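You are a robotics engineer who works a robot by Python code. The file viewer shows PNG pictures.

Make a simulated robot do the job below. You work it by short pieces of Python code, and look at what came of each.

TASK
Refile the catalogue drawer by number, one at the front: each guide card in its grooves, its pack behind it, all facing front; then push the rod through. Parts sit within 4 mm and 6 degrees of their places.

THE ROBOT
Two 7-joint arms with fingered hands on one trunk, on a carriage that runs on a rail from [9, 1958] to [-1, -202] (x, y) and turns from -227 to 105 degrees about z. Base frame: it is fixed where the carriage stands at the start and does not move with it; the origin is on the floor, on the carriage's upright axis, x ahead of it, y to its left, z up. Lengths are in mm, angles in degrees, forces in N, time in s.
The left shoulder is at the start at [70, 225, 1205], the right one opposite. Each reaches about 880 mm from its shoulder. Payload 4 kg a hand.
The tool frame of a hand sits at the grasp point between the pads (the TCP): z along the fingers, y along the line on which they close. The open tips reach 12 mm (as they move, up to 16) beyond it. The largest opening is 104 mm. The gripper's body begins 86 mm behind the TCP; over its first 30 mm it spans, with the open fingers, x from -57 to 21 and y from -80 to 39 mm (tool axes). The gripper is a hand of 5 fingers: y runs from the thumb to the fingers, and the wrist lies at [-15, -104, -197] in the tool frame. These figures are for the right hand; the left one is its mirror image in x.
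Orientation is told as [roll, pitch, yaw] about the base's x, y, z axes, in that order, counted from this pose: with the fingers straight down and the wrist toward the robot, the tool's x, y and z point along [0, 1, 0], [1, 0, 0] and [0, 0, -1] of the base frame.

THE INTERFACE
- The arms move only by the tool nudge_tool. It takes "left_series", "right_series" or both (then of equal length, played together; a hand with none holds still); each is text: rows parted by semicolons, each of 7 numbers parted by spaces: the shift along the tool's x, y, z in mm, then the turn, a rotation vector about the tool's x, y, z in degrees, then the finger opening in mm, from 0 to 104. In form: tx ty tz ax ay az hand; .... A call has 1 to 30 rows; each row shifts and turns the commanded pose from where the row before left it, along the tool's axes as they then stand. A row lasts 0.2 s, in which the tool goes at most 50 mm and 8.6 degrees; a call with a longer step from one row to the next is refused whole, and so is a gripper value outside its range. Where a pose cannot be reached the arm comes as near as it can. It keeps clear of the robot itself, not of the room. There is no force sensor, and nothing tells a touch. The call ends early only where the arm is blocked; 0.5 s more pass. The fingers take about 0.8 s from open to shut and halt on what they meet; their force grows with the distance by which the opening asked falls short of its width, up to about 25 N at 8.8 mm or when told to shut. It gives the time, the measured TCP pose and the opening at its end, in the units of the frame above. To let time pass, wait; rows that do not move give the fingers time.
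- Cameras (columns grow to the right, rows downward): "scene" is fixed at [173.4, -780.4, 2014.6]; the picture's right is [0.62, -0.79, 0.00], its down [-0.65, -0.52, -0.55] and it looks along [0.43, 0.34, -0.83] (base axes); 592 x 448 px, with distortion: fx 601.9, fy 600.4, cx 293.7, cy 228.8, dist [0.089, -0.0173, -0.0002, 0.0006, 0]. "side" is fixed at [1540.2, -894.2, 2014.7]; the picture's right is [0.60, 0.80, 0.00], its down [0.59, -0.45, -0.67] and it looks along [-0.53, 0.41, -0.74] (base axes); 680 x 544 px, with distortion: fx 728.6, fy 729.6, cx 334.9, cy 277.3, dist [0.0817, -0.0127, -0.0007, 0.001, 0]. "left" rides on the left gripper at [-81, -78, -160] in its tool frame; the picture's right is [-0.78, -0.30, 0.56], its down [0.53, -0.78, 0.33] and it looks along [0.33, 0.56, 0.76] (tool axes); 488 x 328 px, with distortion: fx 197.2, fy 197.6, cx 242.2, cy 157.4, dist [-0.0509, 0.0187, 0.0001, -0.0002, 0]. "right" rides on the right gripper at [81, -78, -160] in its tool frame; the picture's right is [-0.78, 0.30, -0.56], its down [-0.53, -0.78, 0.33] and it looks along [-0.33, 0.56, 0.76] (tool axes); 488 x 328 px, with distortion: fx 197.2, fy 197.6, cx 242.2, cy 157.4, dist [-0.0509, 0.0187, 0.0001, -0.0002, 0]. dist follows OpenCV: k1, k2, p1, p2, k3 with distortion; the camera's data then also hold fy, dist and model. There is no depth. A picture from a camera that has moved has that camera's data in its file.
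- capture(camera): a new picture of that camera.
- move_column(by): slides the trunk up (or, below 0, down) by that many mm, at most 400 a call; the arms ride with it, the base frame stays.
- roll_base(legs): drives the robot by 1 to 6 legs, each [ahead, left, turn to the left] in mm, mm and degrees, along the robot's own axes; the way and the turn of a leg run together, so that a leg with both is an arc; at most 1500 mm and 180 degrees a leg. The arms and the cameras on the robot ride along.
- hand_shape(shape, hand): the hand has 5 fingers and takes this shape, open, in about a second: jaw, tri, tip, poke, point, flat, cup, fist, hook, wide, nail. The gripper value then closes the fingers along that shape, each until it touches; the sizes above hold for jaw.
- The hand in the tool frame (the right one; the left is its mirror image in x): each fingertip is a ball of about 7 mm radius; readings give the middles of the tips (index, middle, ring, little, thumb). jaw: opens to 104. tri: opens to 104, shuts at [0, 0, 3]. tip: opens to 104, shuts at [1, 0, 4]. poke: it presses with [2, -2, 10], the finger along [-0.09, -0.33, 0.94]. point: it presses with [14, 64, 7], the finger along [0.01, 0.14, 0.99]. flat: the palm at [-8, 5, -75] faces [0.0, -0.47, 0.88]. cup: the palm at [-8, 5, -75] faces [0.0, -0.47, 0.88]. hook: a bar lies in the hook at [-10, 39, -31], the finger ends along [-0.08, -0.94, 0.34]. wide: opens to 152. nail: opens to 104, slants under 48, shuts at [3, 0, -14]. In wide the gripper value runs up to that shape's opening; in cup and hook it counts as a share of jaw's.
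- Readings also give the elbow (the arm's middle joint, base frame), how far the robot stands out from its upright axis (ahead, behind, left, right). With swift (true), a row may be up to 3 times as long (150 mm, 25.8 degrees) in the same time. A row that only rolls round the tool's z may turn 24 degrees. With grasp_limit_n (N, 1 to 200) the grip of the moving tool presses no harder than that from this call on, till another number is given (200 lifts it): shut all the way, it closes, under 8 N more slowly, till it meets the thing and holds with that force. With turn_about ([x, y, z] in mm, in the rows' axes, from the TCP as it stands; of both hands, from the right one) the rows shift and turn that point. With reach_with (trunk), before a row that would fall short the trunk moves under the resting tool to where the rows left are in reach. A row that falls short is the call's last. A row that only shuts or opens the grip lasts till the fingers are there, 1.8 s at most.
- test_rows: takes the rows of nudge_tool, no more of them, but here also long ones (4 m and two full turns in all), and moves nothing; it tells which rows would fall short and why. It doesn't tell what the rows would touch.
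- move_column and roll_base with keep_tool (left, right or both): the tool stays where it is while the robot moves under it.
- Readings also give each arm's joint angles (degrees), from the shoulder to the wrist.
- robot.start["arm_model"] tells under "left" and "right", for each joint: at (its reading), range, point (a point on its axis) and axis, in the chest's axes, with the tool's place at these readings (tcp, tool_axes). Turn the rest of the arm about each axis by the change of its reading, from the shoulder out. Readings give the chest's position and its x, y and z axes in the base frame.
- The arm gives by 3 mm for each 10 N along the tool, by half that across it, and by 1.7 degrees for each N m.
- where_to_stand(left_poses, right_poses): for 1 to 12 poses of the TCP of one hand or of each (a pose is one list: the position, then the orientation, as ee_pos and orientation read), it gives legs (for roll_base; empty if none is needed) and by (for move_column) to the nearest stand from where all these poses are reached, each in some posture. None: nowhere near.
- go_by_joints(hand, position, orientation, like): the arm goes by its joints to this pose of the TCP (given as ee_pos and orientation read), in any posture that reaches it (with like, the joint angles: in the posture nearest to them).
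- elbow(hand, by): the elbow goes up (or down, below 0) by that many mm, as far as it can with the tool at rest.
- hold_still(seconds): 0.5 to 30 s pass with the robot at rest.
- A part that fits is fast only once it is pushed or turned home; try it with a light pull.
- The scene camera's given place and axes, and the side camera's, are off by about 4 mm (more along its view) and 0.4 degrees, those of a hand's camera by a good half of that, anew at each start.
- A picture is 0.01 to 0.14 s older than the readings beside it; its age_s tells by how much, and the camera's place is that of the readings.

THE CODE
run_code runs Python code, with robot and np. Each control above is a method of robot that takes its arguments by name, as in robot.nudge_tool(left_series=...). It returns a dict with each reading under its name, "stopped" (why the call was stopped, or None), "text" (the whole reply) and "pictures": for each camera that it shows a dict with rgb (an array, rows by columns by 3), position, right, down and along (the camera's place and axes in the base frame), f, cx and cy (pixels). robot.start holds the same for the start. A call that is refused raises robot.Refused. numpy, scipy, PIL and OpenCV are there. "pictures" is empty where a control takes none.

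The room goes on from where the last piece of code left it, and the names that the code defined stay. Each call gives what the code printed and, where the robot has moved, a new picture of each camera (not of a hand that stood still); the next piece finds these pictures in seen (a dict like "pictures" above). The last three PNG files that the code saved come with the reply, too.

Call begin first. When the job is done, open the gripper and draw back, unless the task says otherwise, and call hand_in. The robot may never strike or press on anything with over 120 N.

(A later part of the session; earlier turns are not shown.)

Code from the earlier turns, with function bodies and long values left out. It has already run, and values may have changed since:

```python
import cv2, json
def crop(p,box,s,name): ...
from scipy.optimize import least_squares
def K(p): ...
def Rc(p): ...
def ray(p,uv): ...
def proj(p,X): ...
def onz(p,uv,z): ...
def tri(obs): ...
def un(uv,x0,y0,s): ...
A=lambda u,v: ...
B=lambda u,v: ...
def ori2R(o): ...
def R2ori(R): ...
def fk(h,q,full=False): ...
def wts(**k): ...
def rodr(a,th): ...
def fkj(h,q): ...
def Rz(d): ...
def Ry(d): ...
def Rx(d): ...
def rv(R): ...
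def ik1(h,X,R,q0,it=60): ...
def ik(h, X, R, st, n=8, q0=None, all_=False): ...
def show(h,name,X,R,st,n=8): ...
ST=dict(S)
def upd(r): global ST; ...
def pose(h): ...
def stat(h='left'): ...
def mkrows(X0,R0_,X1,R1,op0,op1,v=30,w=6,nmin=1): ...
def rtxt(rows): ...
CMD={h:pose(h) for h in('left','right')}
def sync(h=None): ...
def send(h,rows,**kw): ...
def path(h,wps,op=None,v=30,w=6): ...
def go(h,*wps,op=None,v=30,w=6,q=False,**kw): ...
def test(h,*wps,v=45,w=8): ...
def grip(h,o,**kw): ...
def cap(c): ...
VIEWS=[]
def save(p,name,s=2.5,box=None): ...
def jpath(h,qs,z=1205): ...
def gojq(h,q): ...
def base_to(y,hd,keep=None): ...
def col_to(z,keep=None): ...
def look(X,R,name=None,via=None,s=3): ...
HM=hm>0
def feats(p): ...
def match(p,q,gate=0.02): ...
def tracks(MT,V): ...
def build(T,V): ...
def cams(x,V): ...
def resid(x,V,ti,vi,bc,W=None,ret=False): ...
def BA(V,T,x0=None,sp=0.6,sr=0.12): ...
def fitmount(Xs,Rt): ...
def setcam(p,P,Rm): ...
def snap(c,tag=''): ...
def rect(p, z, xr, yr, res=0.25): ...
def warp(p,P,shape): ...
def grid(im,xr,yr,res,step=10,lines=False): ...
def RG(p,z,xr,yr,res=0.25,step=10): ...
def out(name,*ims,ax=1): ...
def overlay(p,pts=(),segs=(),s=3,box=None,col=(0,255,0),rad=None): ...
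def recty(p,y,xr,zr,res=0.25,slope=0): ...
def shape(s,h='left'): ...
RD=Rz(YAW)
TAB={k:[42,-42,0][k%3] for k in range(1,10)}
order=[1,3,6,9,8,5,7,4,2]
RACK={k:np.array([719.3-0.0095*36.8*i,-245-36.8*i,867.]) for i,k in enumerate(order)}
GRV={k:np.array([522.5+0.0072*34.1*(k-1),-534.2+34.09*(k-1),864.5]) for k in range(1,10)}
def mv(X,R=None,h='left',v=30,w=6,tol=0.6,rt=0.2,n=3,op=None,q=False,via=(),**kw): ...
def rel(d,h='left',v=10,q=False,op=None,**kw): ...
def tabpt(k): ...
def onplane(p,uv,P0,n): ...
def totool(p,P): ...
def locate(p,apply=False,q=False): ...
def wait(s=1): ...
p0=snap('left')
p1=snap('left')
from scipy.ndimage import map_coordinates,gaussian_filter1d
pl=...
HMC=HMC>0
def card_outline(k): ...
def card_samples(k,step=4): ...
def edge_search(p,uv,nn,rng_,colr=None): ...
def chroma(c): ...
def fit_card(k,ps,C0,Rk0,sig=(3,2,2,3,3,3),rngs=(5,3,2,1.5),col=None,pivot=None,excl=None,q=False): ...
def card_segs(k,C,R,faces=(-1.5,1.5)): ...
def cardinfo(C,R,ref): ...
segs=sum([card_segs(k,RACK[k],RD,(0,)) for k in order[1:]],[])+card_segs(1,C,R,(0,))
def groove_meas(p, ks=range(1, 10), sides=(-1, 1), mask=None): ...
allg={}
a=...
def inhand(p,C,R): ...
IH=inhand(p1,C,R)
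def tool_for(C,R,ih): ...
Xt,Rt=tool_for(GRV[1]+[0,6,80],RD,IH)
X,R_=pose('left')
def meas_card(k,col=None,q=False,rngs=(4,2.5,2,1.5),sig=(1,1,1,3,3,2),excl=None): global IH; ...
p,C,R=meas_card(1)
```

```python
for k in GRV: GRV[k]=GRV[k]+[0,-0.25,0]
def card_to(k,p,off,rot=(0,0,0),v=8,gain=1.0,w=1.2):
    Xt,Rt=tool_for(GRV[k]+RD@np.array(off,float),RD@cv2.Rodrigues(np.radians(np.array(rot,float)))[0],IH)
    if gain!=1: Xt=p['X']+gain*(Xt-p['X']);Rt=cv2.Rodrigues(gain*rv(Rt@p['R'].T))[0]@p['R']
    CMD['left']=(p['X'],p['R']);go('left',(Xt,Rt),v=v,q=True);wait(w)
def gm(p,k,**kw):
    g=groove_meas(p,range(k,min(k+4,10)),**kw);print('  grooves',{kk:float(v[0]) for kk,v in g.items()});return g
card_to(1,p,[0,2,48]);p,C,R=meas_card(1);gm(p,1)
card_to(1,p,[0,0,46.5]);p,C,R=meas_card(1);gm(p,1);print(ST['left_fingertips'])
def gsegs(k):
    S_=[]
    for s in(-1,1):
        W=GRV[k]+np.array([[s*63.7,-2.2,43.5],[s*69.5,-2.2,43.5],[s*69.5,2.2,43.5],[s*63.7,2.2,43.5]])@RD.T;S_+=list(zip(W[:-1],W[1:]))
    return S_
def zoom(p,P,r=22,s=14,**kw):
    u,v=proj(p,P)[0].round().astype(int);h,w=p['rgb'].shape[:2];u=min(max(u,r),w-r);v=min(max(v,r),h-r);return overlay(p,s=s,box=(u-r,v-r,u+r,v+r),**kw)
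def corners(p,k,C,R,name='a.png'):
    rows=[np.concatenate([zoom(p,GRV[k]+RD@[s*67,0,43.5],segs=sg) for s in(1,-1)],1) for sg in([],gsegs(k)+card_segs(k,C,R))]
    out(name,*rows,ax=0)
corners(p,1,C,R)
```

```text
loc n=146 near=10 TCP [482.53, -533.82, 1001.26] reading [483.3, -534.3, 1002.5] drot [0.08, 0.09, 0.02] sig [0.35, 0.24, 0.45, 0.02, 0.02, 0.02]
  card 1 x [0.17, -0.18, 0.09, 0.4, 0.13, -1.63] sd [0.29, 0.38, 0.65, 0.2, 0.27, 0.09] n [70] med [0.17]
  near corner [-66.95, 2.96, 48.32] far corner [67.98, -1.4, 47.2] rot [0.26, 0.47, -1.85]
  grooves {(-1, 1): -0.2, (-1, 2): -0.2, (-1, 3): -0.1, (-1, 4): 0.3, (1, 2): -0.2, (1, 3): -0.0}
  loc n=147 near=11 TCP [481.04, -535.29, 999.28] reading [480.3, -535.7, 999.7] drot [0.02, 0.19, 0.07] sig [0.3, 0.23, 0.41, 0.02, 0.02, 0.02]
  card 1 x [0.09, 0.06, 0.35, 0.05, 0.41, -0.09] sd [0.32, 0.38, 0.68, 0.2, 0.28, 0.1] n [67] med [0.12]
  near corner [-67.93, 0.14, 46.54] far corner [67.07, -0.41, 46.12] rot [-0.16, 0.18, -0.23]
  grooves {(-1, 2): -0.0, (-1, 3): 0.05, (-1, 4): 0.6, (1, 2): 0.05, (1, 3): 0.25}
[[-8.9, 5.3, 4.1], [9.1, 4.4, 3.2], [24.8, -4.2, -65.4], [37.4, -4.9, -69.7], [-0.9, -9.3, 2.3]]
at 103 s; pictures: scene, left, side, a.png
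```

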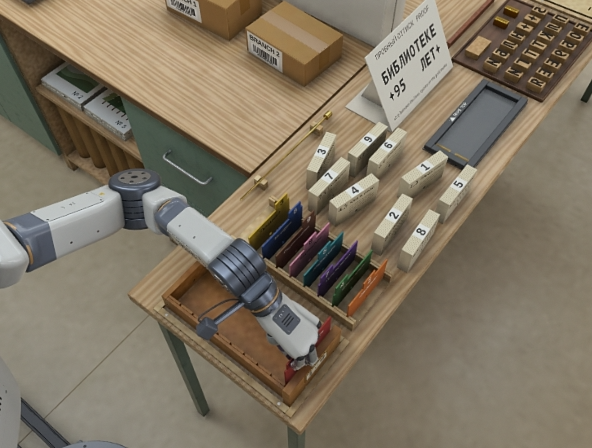

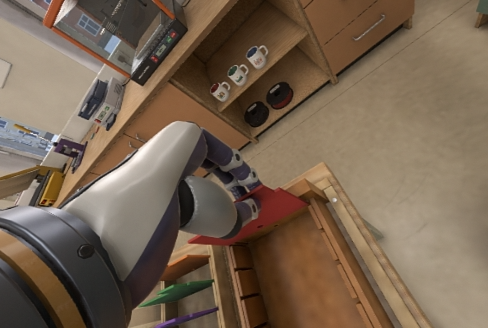

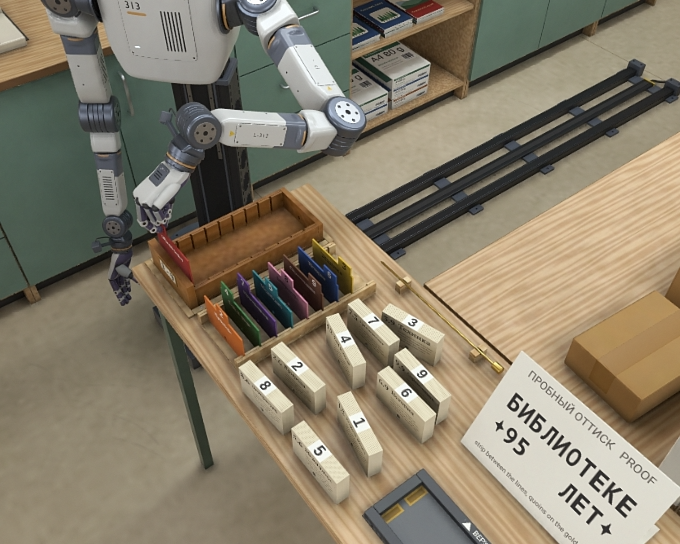

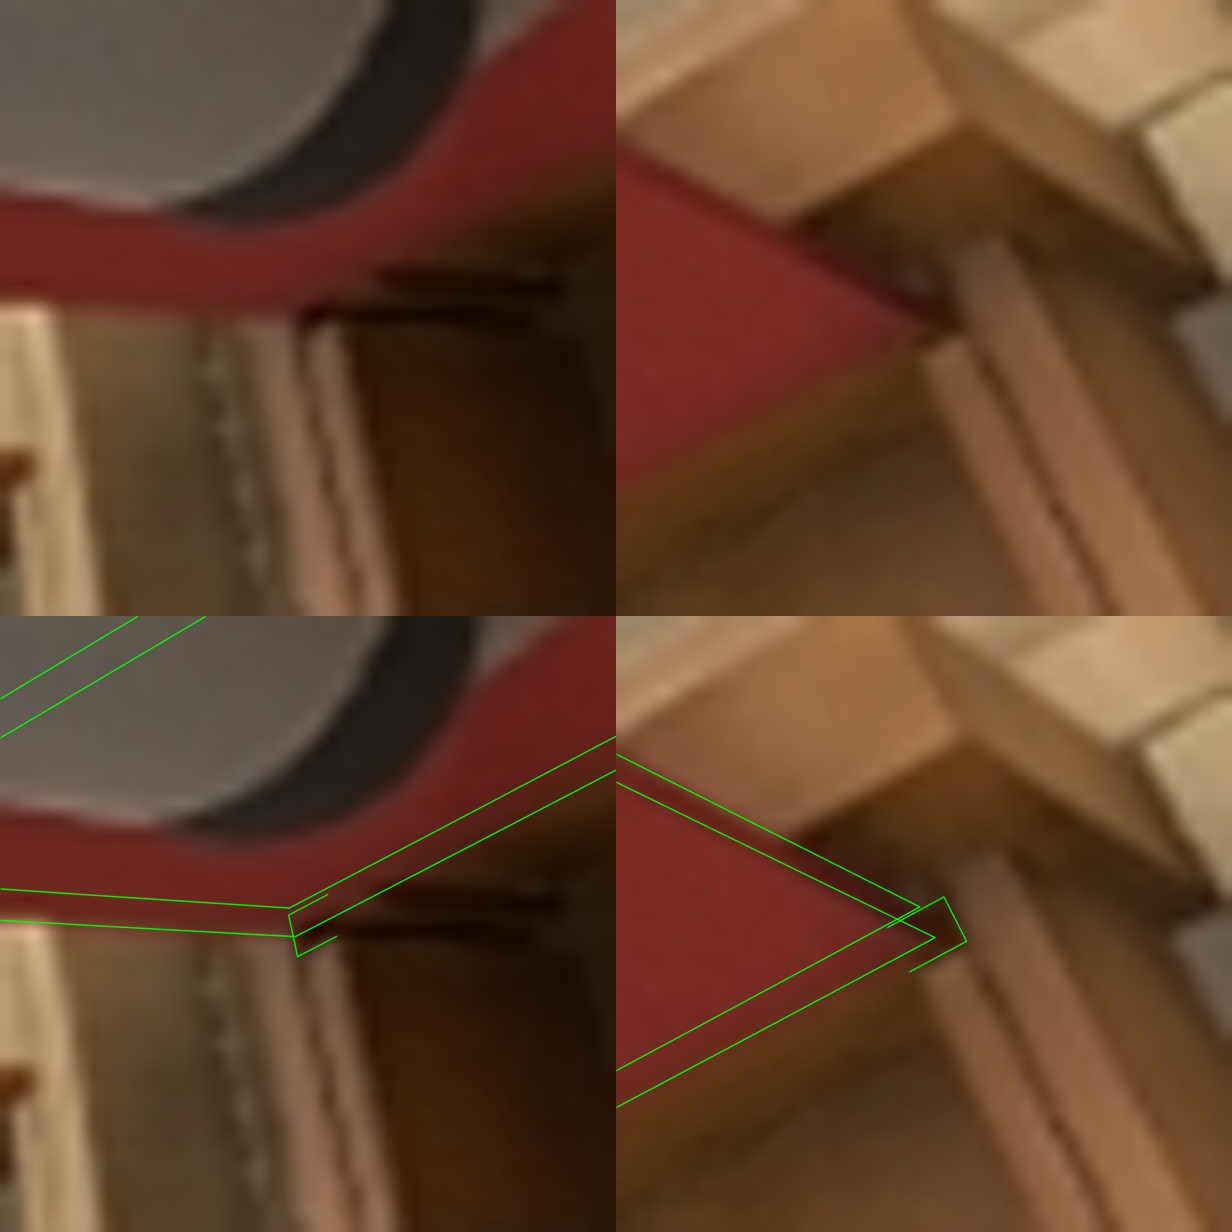

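```python
def exg(p,W,Q): return (np.abs(Q[:,0])>58)&(W[:,2]<911)
card_to(1,p,[0,0,39.5],v=2.5);p,C,R=meas_card(1,excl=exg);corners(p,1,C,R)
```

```text
loc n=155 near=11 TCP [479.1, -535.39, 992.56] reading [479.3, -536.3, 992.9] drot [0.06, -0.1, 0.04] sig [0.29, 0.28, 0.46, 0.02, 0.02, 0.01]
  card 1 x [-0.22, -0.39, 0.6, 0.15, -1.68, -0.12] sd [0.32, 0.4, 0.69, 0.21, 0.31, 0.1] n [61] med [0.11]
  near corner [-66.96, 0.14, 39.55] far corner [67.97, 0.17, 44.01] rot [0.25, -1.9, 0.01]
at 105 s; pictures: scene, left, side, a.png
```

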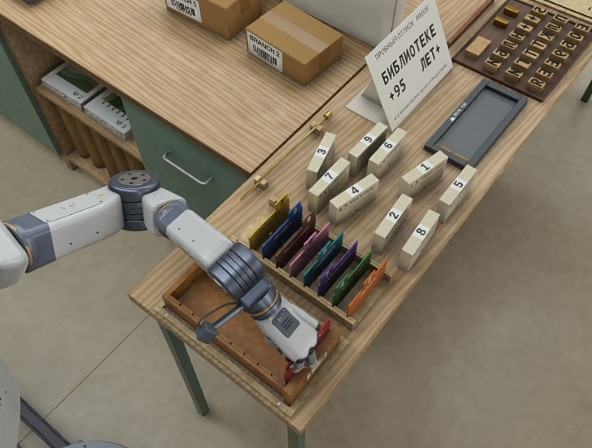

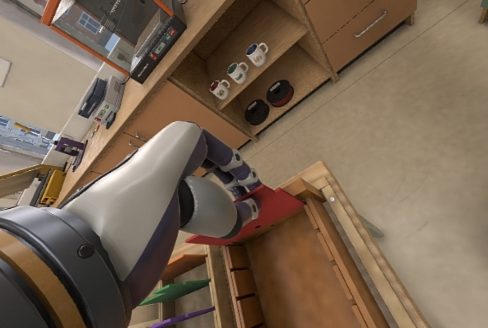

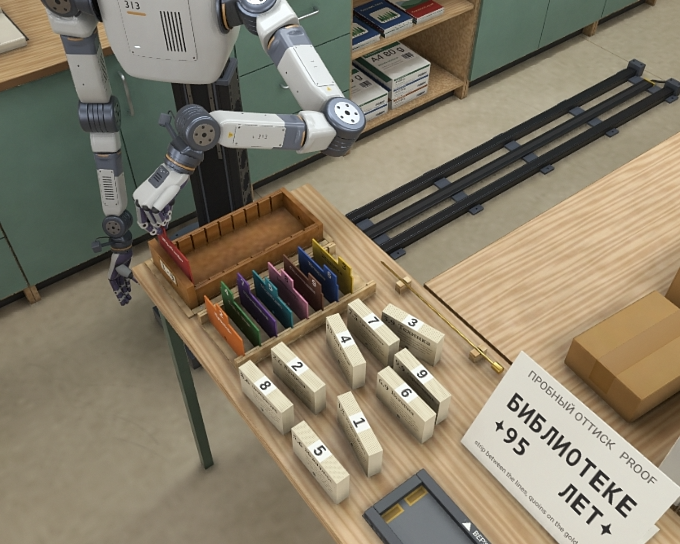

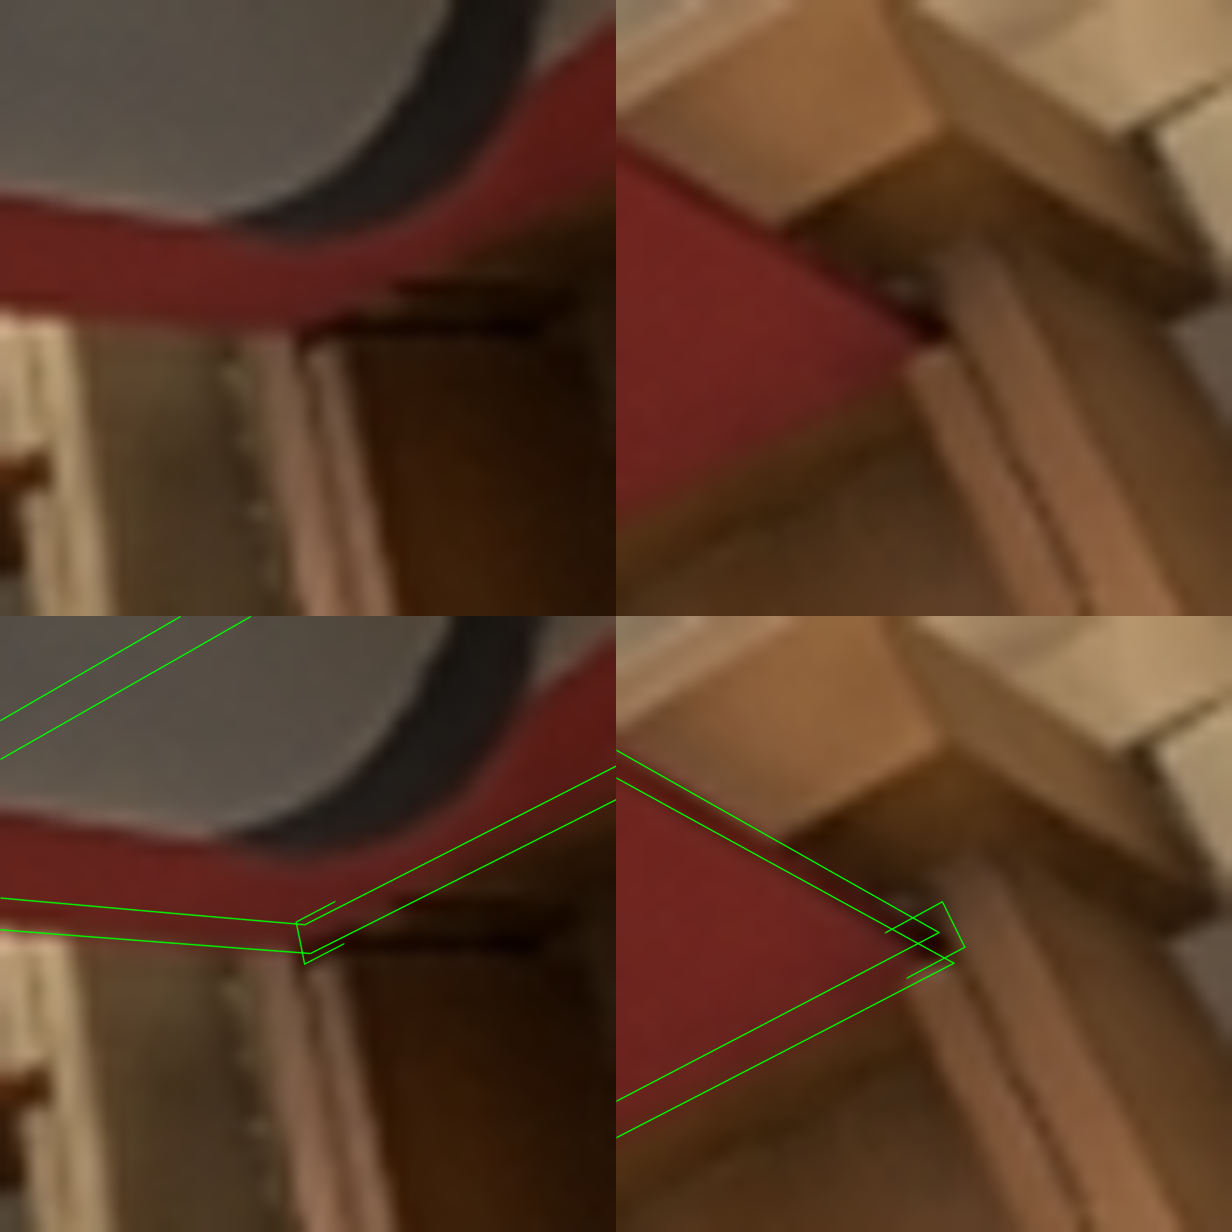

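```python
def turn_about(P,rot,d=(0,0,0),w=1.2):
    X,R_=CMD['left'];dR=cv2.Rodrigues(np.radians(np.array(rot,float)))[0]
    go('left',(P+dR@(X-P)+np.array(d,float),dR@R_),q=True,v=3,w=1);wait(w)
turn_about(C+R@[-67.5,0,0],[0,0,0.6]);p,C,R=meas_card(1,excl=exg);corners(p,1,C,R)
```

```text
loc n=155 near=7 TCP [478.85, -535.17, 992.61] reading [479.3, -536.0, 992.9] drot [-0.05, 0.07, 0.04] sig [0.41, 0.28, 0.5, 0.03, 0.02, 0.02]
  card 1 x [-0.29, 0.49, 0.15, -0.43, -0.11, -0.5] sd [0.33, 0.39, 0.66, 0.2, 0.28, 0.11] n [62] med [0.12]
  near corner [-67.29, 0.22, 39.68] far corner [67.63, 0.06, 44.49] rot [-0.19, -2.04, -0.07]
at 107 s; pictures: scene, side, a.png
```

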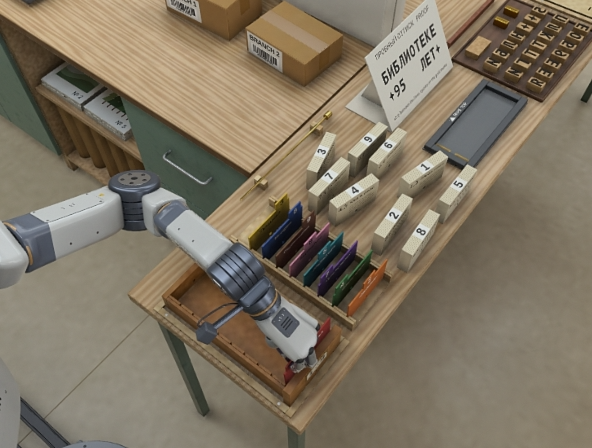

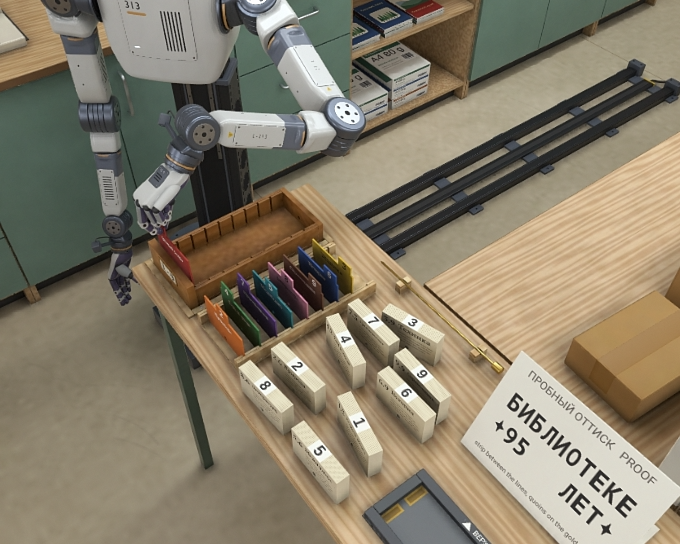

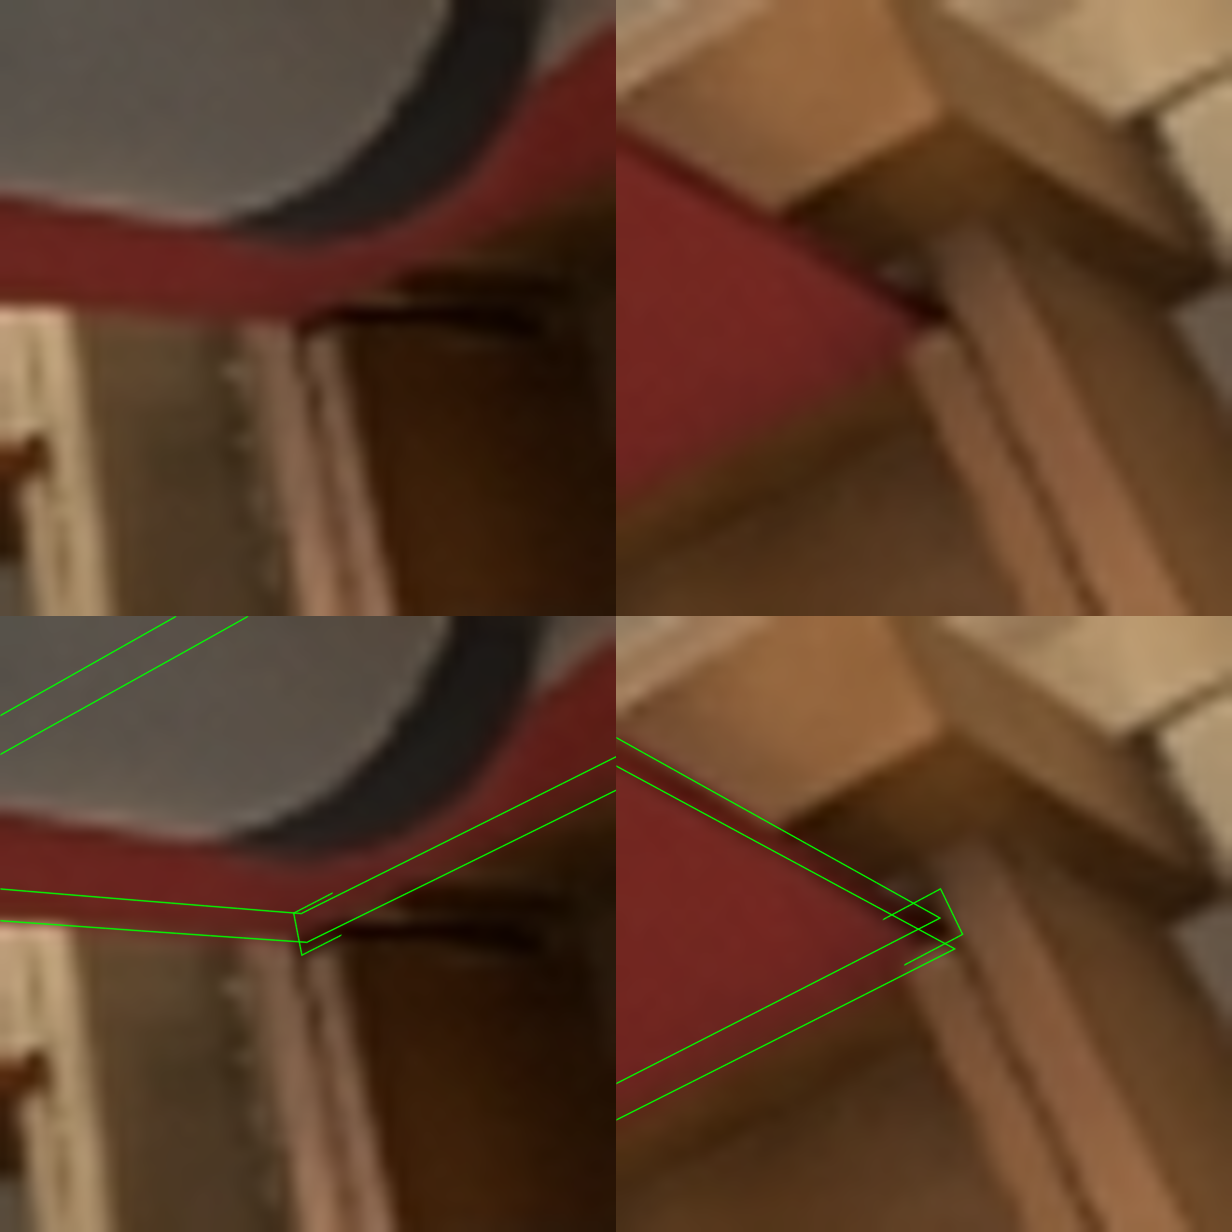

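```python
turn_about(C+R@[-67.5,0,0],[0,-1.2,0],d=[0,0,0.5]);p,C,R=meas_card(1,excl=exg);corners(p,1,C,R)
```

```text
loc n=142 near=9 TCP [479.29, -534.9, 992.15] reading [479.4, -535.3, 993.5] drot [0.14, 0.06, 0.02] sig [0.35, 0.25, 0.47, 0.02, 0.02, 0.02]
  card 1 x [0.54, -0.16, 0.05, -0.41, 1.24, 0.12] sd [0.36, 0.41, 0.71, 0.21, 0.33, 0.11] n [61] med [0.14]
  near corner [-66.62, -0.16, 39.35] far corner [68.31, -0.12, 43.61] rot [-0.5, -1.81, 0.01]
at 109 s; pictures: scene, side, a.png
```

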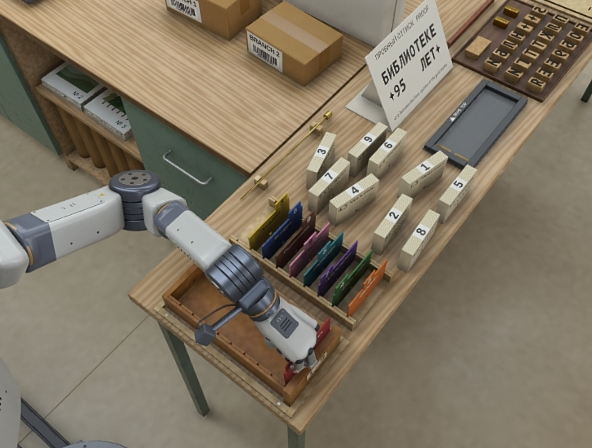

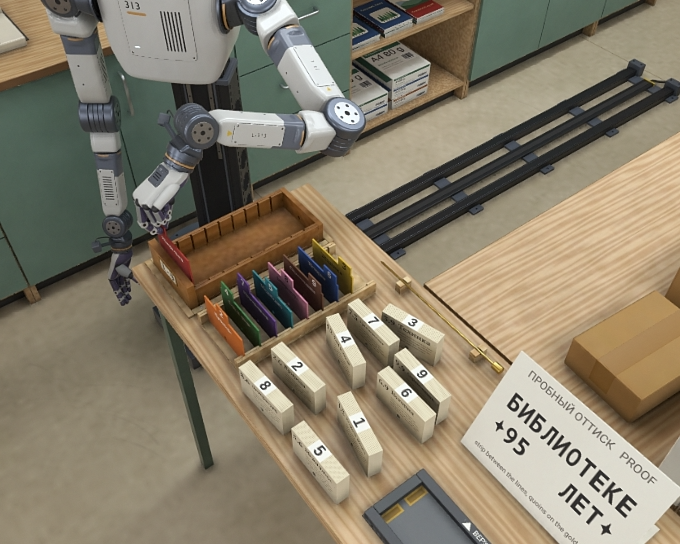

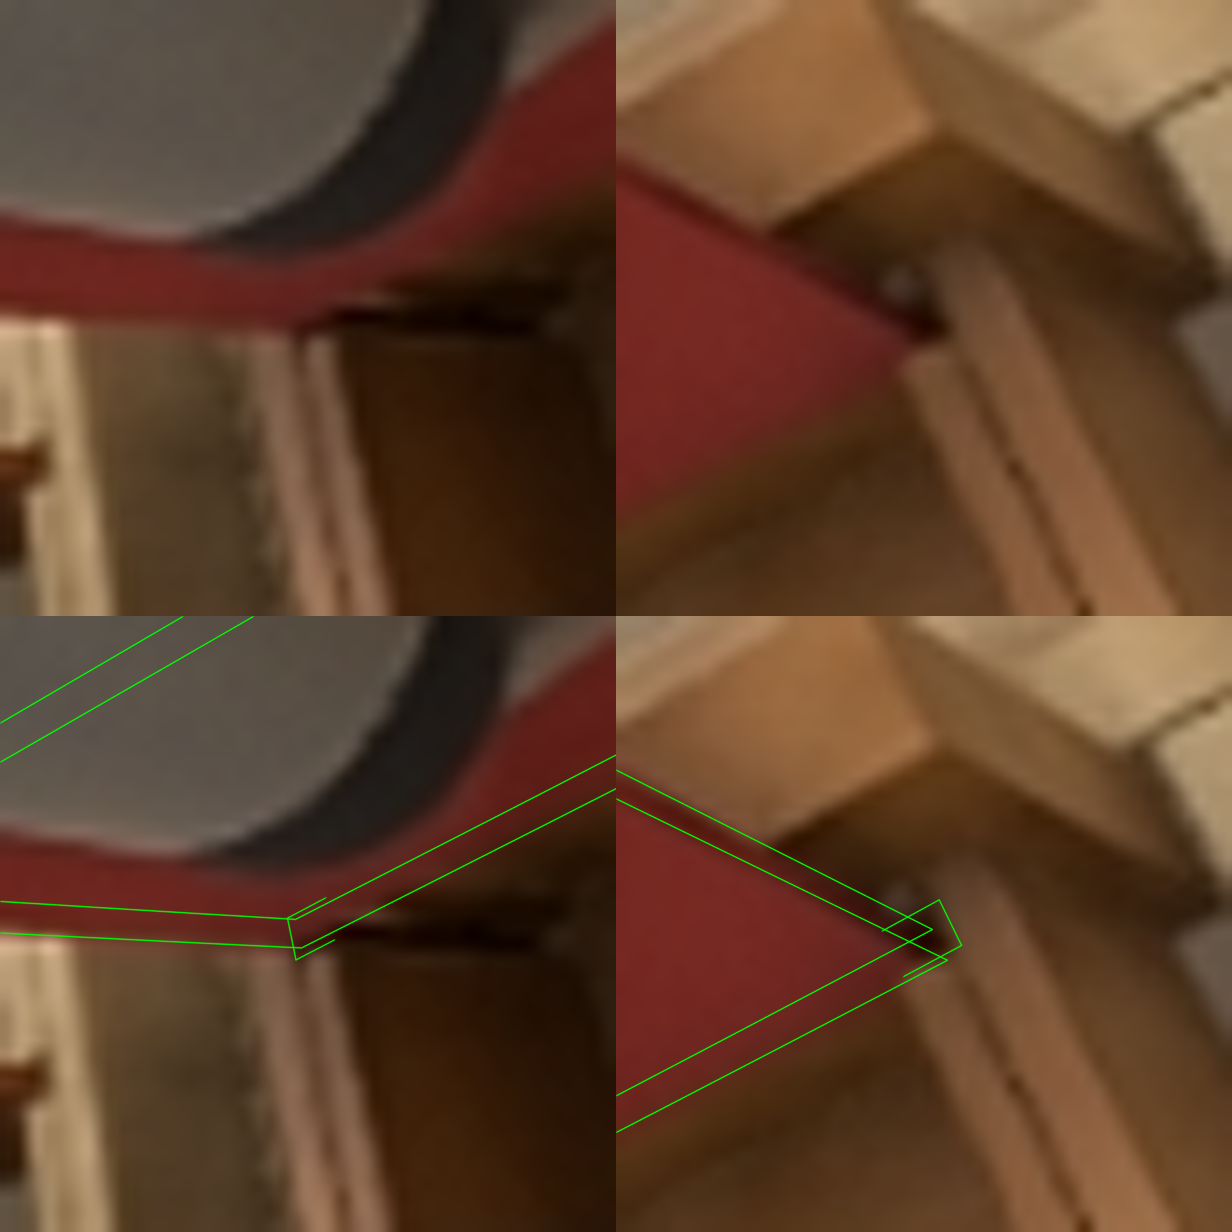

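```python
turn_about(C+R@[-67.5,0,0],[0,-1.3,0],d=[-0.5,0,0.3]);p,C,R=meas_card(1,excl=exg);corners(p,1,C,R)
```

```text
loc n=144 near=12 TCP [476.74, -534.93, 994.15] reading [477.2, -535.4, 995.0] drot [0.05, 0.08, 0.08] sig [0.31, 0.22, 0.45, 0.02, 0.02, 0.02]
  card 1 x [0.07, 0.0, -0.3, 0.58, 1.58, 0.6] sd [0.35, 0.38, 0.66, 0.19, 0.28, 0.1] n [65] med [0.11]
  near corner [-69.82, 0.19, 41.23] far corner [65.12, 2.38, 44.33] rot [0.02, -1.32, 0.93]
at 111 s; pictures: scene, side, a.png
```

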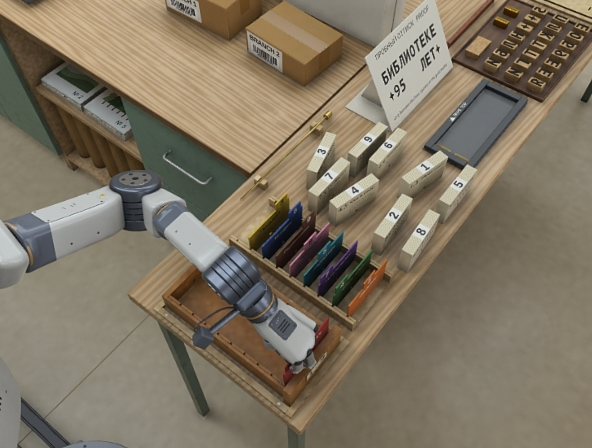

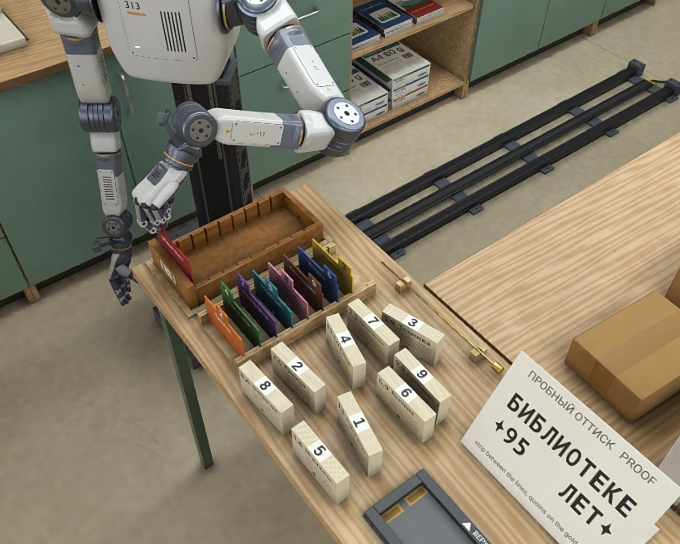

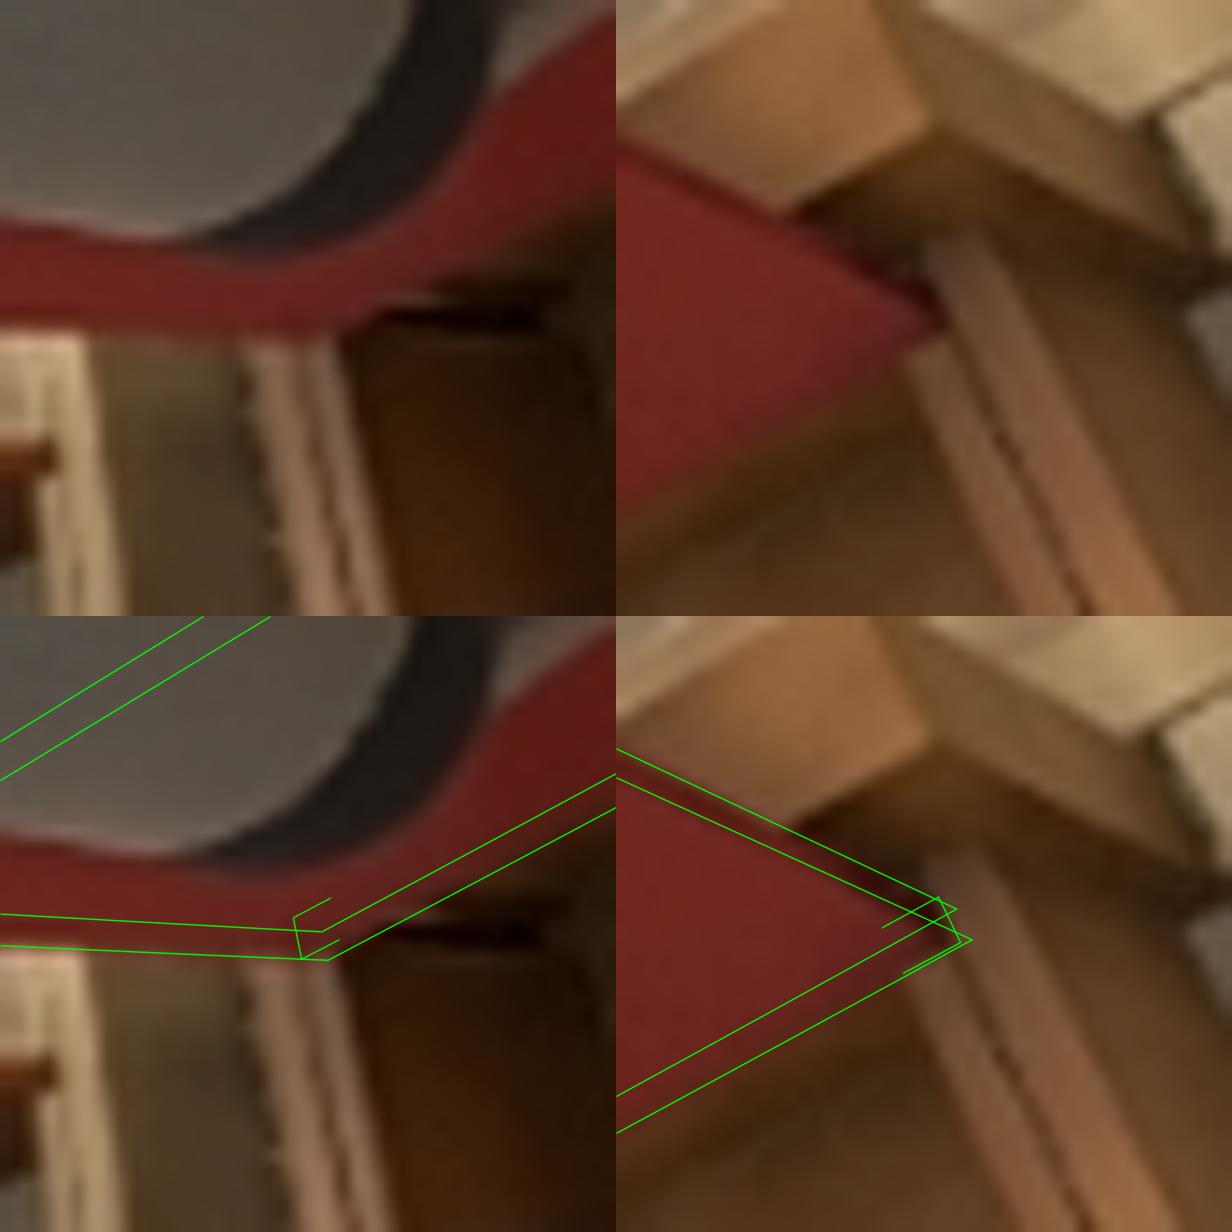

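```python
turn_about(C+R@[-67.5,0,0],[0,0,-0.45],d=[1.2,0,0]);p,C,R=meas_card(1,excl=exg)
turn_about(C+R@[-67.5,0,0],[0,0,-0.3]);p,C,R=meas_card(1,excl=exg);corners(p,1,C,R)
```

```text
loc n=145 near=14 TCP [477.7, -535.62, 993.59] reading [478.2, -536.4, 994.0] drot [0.06, 0.15, 0.17] sig [0.3, 0.21, 0.4, 0.02, 0.02, 0.02]
  card 1 x [0.06, -0.21, 0.12, 0.63, 0.58, 0.06] sd [0.36, 0.4, 0.65, 0.21, 0.29, 0.1] n [63] med [0.12]
  near corner [-69.63, 0.43, 41.03] far corner [65.35, 1.55, 42.83] rot [0.65, -0.76, 0.48]
  loc n=134 near=12 TCP [477.47, -535.53, 993.73] reading [478.2, -536.3, 994.0] drot [0.07, 0.14, 0.18] sig [0.29, 0.22, 0.42, 0.02, 0.02, 0.02]
  card 1 x [0.33, -0.39, -0.41, -0.01, -0.12, 0.13] sd [0.37, 0.41, 0.64, 0.22, 0.29, 0.11] n [64] med [0.12]
  near corner [-69.33, 0.08, 40.7] far corner [65.65, 1.53, 42.81] rot [0.66, -0.89, 0.62]
at 114 s; pictures: scene, side, a.png
```

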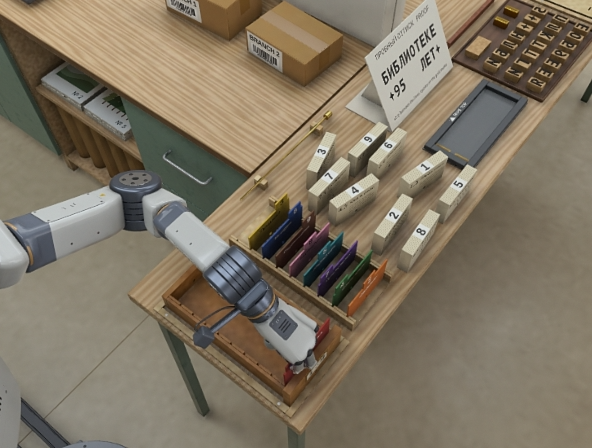

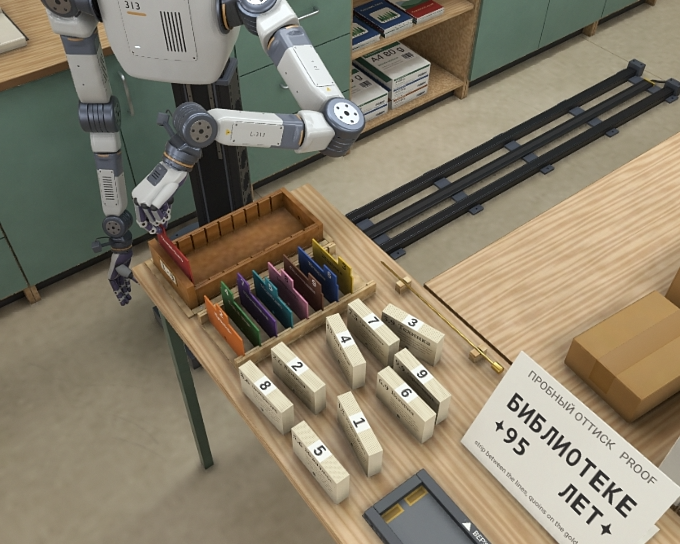

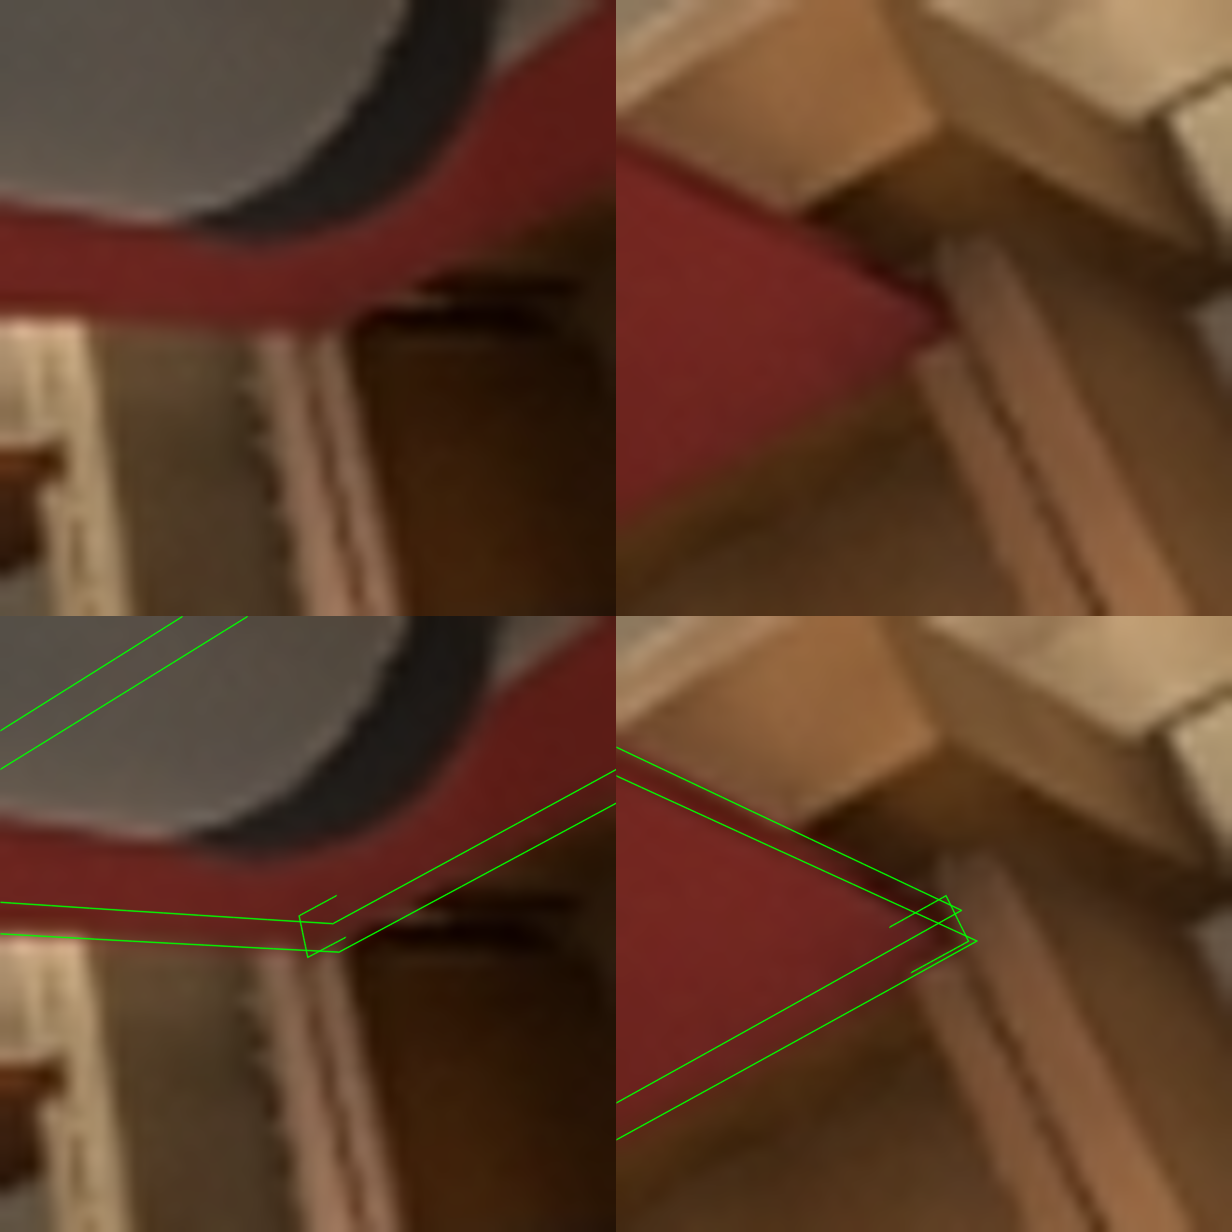

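```python
rel([1.0,0,-4],v=1.5,q=True);wait(1);p,C,R=meas_card(1,excl=exg);corners(p,1,C,R)
```

```text
loc n=155 near=16 TCP [479.75, -536.35, 989.12] reading [480.0, -536.3, 990.1] drot [0.01, 0.19, 0.15] sig [0.32, 0.19, 0.41, 0.02, 0.02, 0.02]
  card 1 x [-0.58, 0.43, -0.15, 0.05, 0.08, -0.17] sd [0.36, 0.41, 0.7, 0.21, 0.3, 0.11] n [62] med [0.13]
  near corner [-67.83, -0.21, 35.99] far corner [67.15, 0.76, 37.79] rot [0.65, -0.76, 0.42]
at 116 s; pictures: scene, left, side, a.png
```

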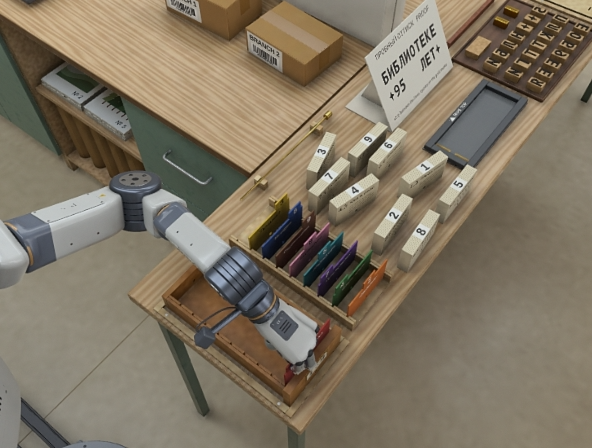

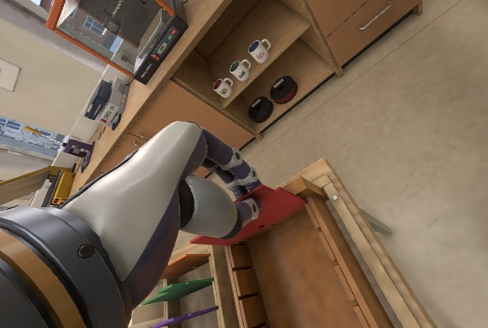

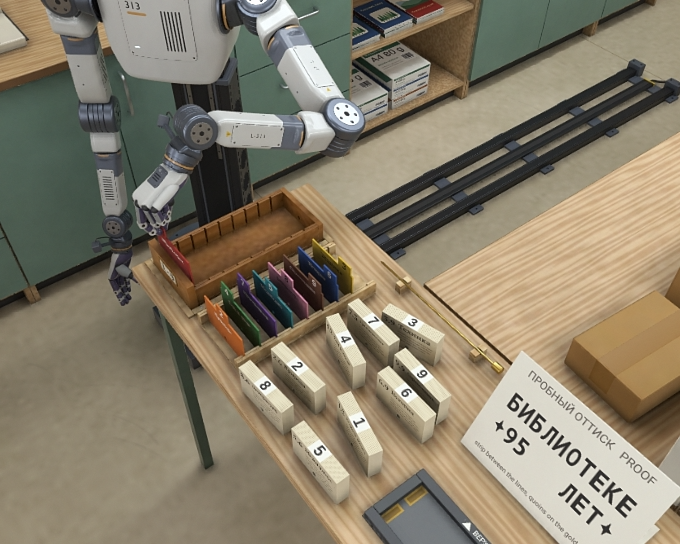

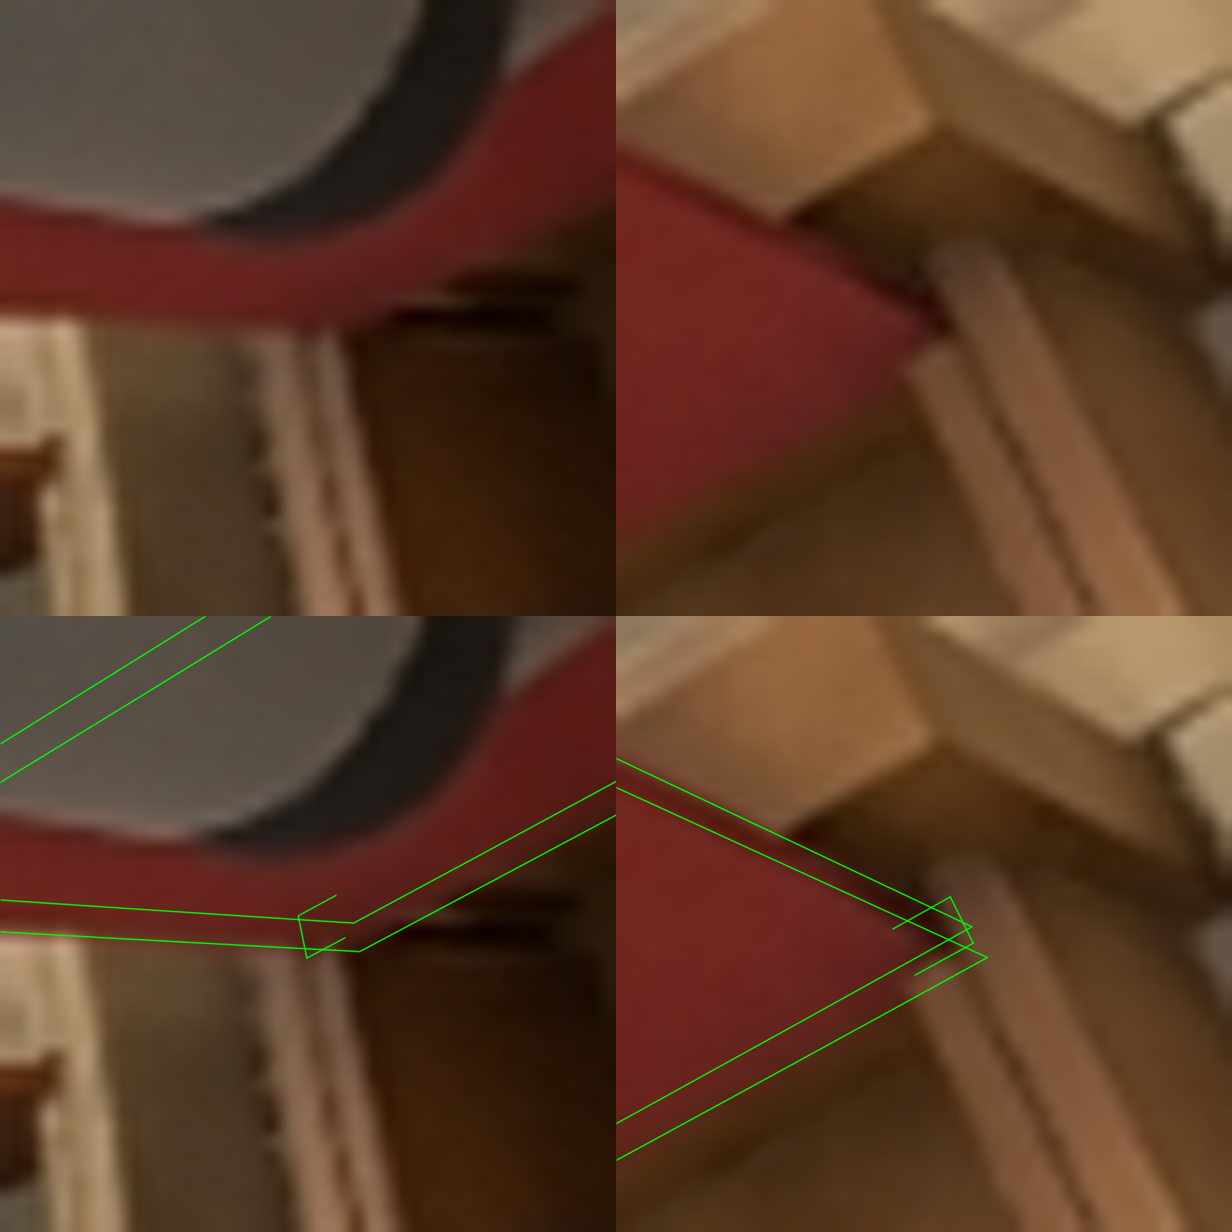

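```python
card_to(1,p,[0,0.3,18],rot=(0,0,0.35),v=4);p,C,R=meas_card(1,excl=exg)
card_to(1,p,[0,0.3,1],rot=(0,0,0.35),v=4);p,C,R=meas_card(1,excl=exg)
out('a.png',overlay(p,segs=card_segs(1,C,R),s=5,box=(160,110,400,300)))
```

```text
loc n=154 near=11 TCP [480.32, -534.56, 970.61] reading [480.0, -535.5, 971.1] drot [0.04, 0.04, 0.03] sig [0.31, 0.2, 0.41, 0.02, 0.02, 0.01]
  card 1 x [-0.01, 0.37, -0.0, -0.92, -0.17, 0.55] sd [0.36, 0.42, 0.78, 0.19, 0.33, 0.11] n [51] med [0.06]
  near corner [-67.67, 0.15, 17.59] far corner [67.32, 1.12, 18.77] rot [-0.55, -0.5, 0.41]
  loc n=145 near=8 TCP [481.58, -535.6, 954.78] reading [482.3, -535.0, 955.7] drot [0.1, 0.08, 0.14] sig [0.35, 0.23, 0.39, 0.02, 0.02, 0.02]
  card 1 x [-0.3, 0.59, -0.18, 0.15, -0.51, -0.35] sd [0.41, 0.46, 0.83, 0.22, 0.37, 0.13] n [45] med [0.07]
  near corner [-66.46, 0.65, 1.51] far corner [68.53, 0.75, 3.1] rot [-0.03, -0.68, 0.04]
at 121 s; pictures: scene, left, side, a.png
```

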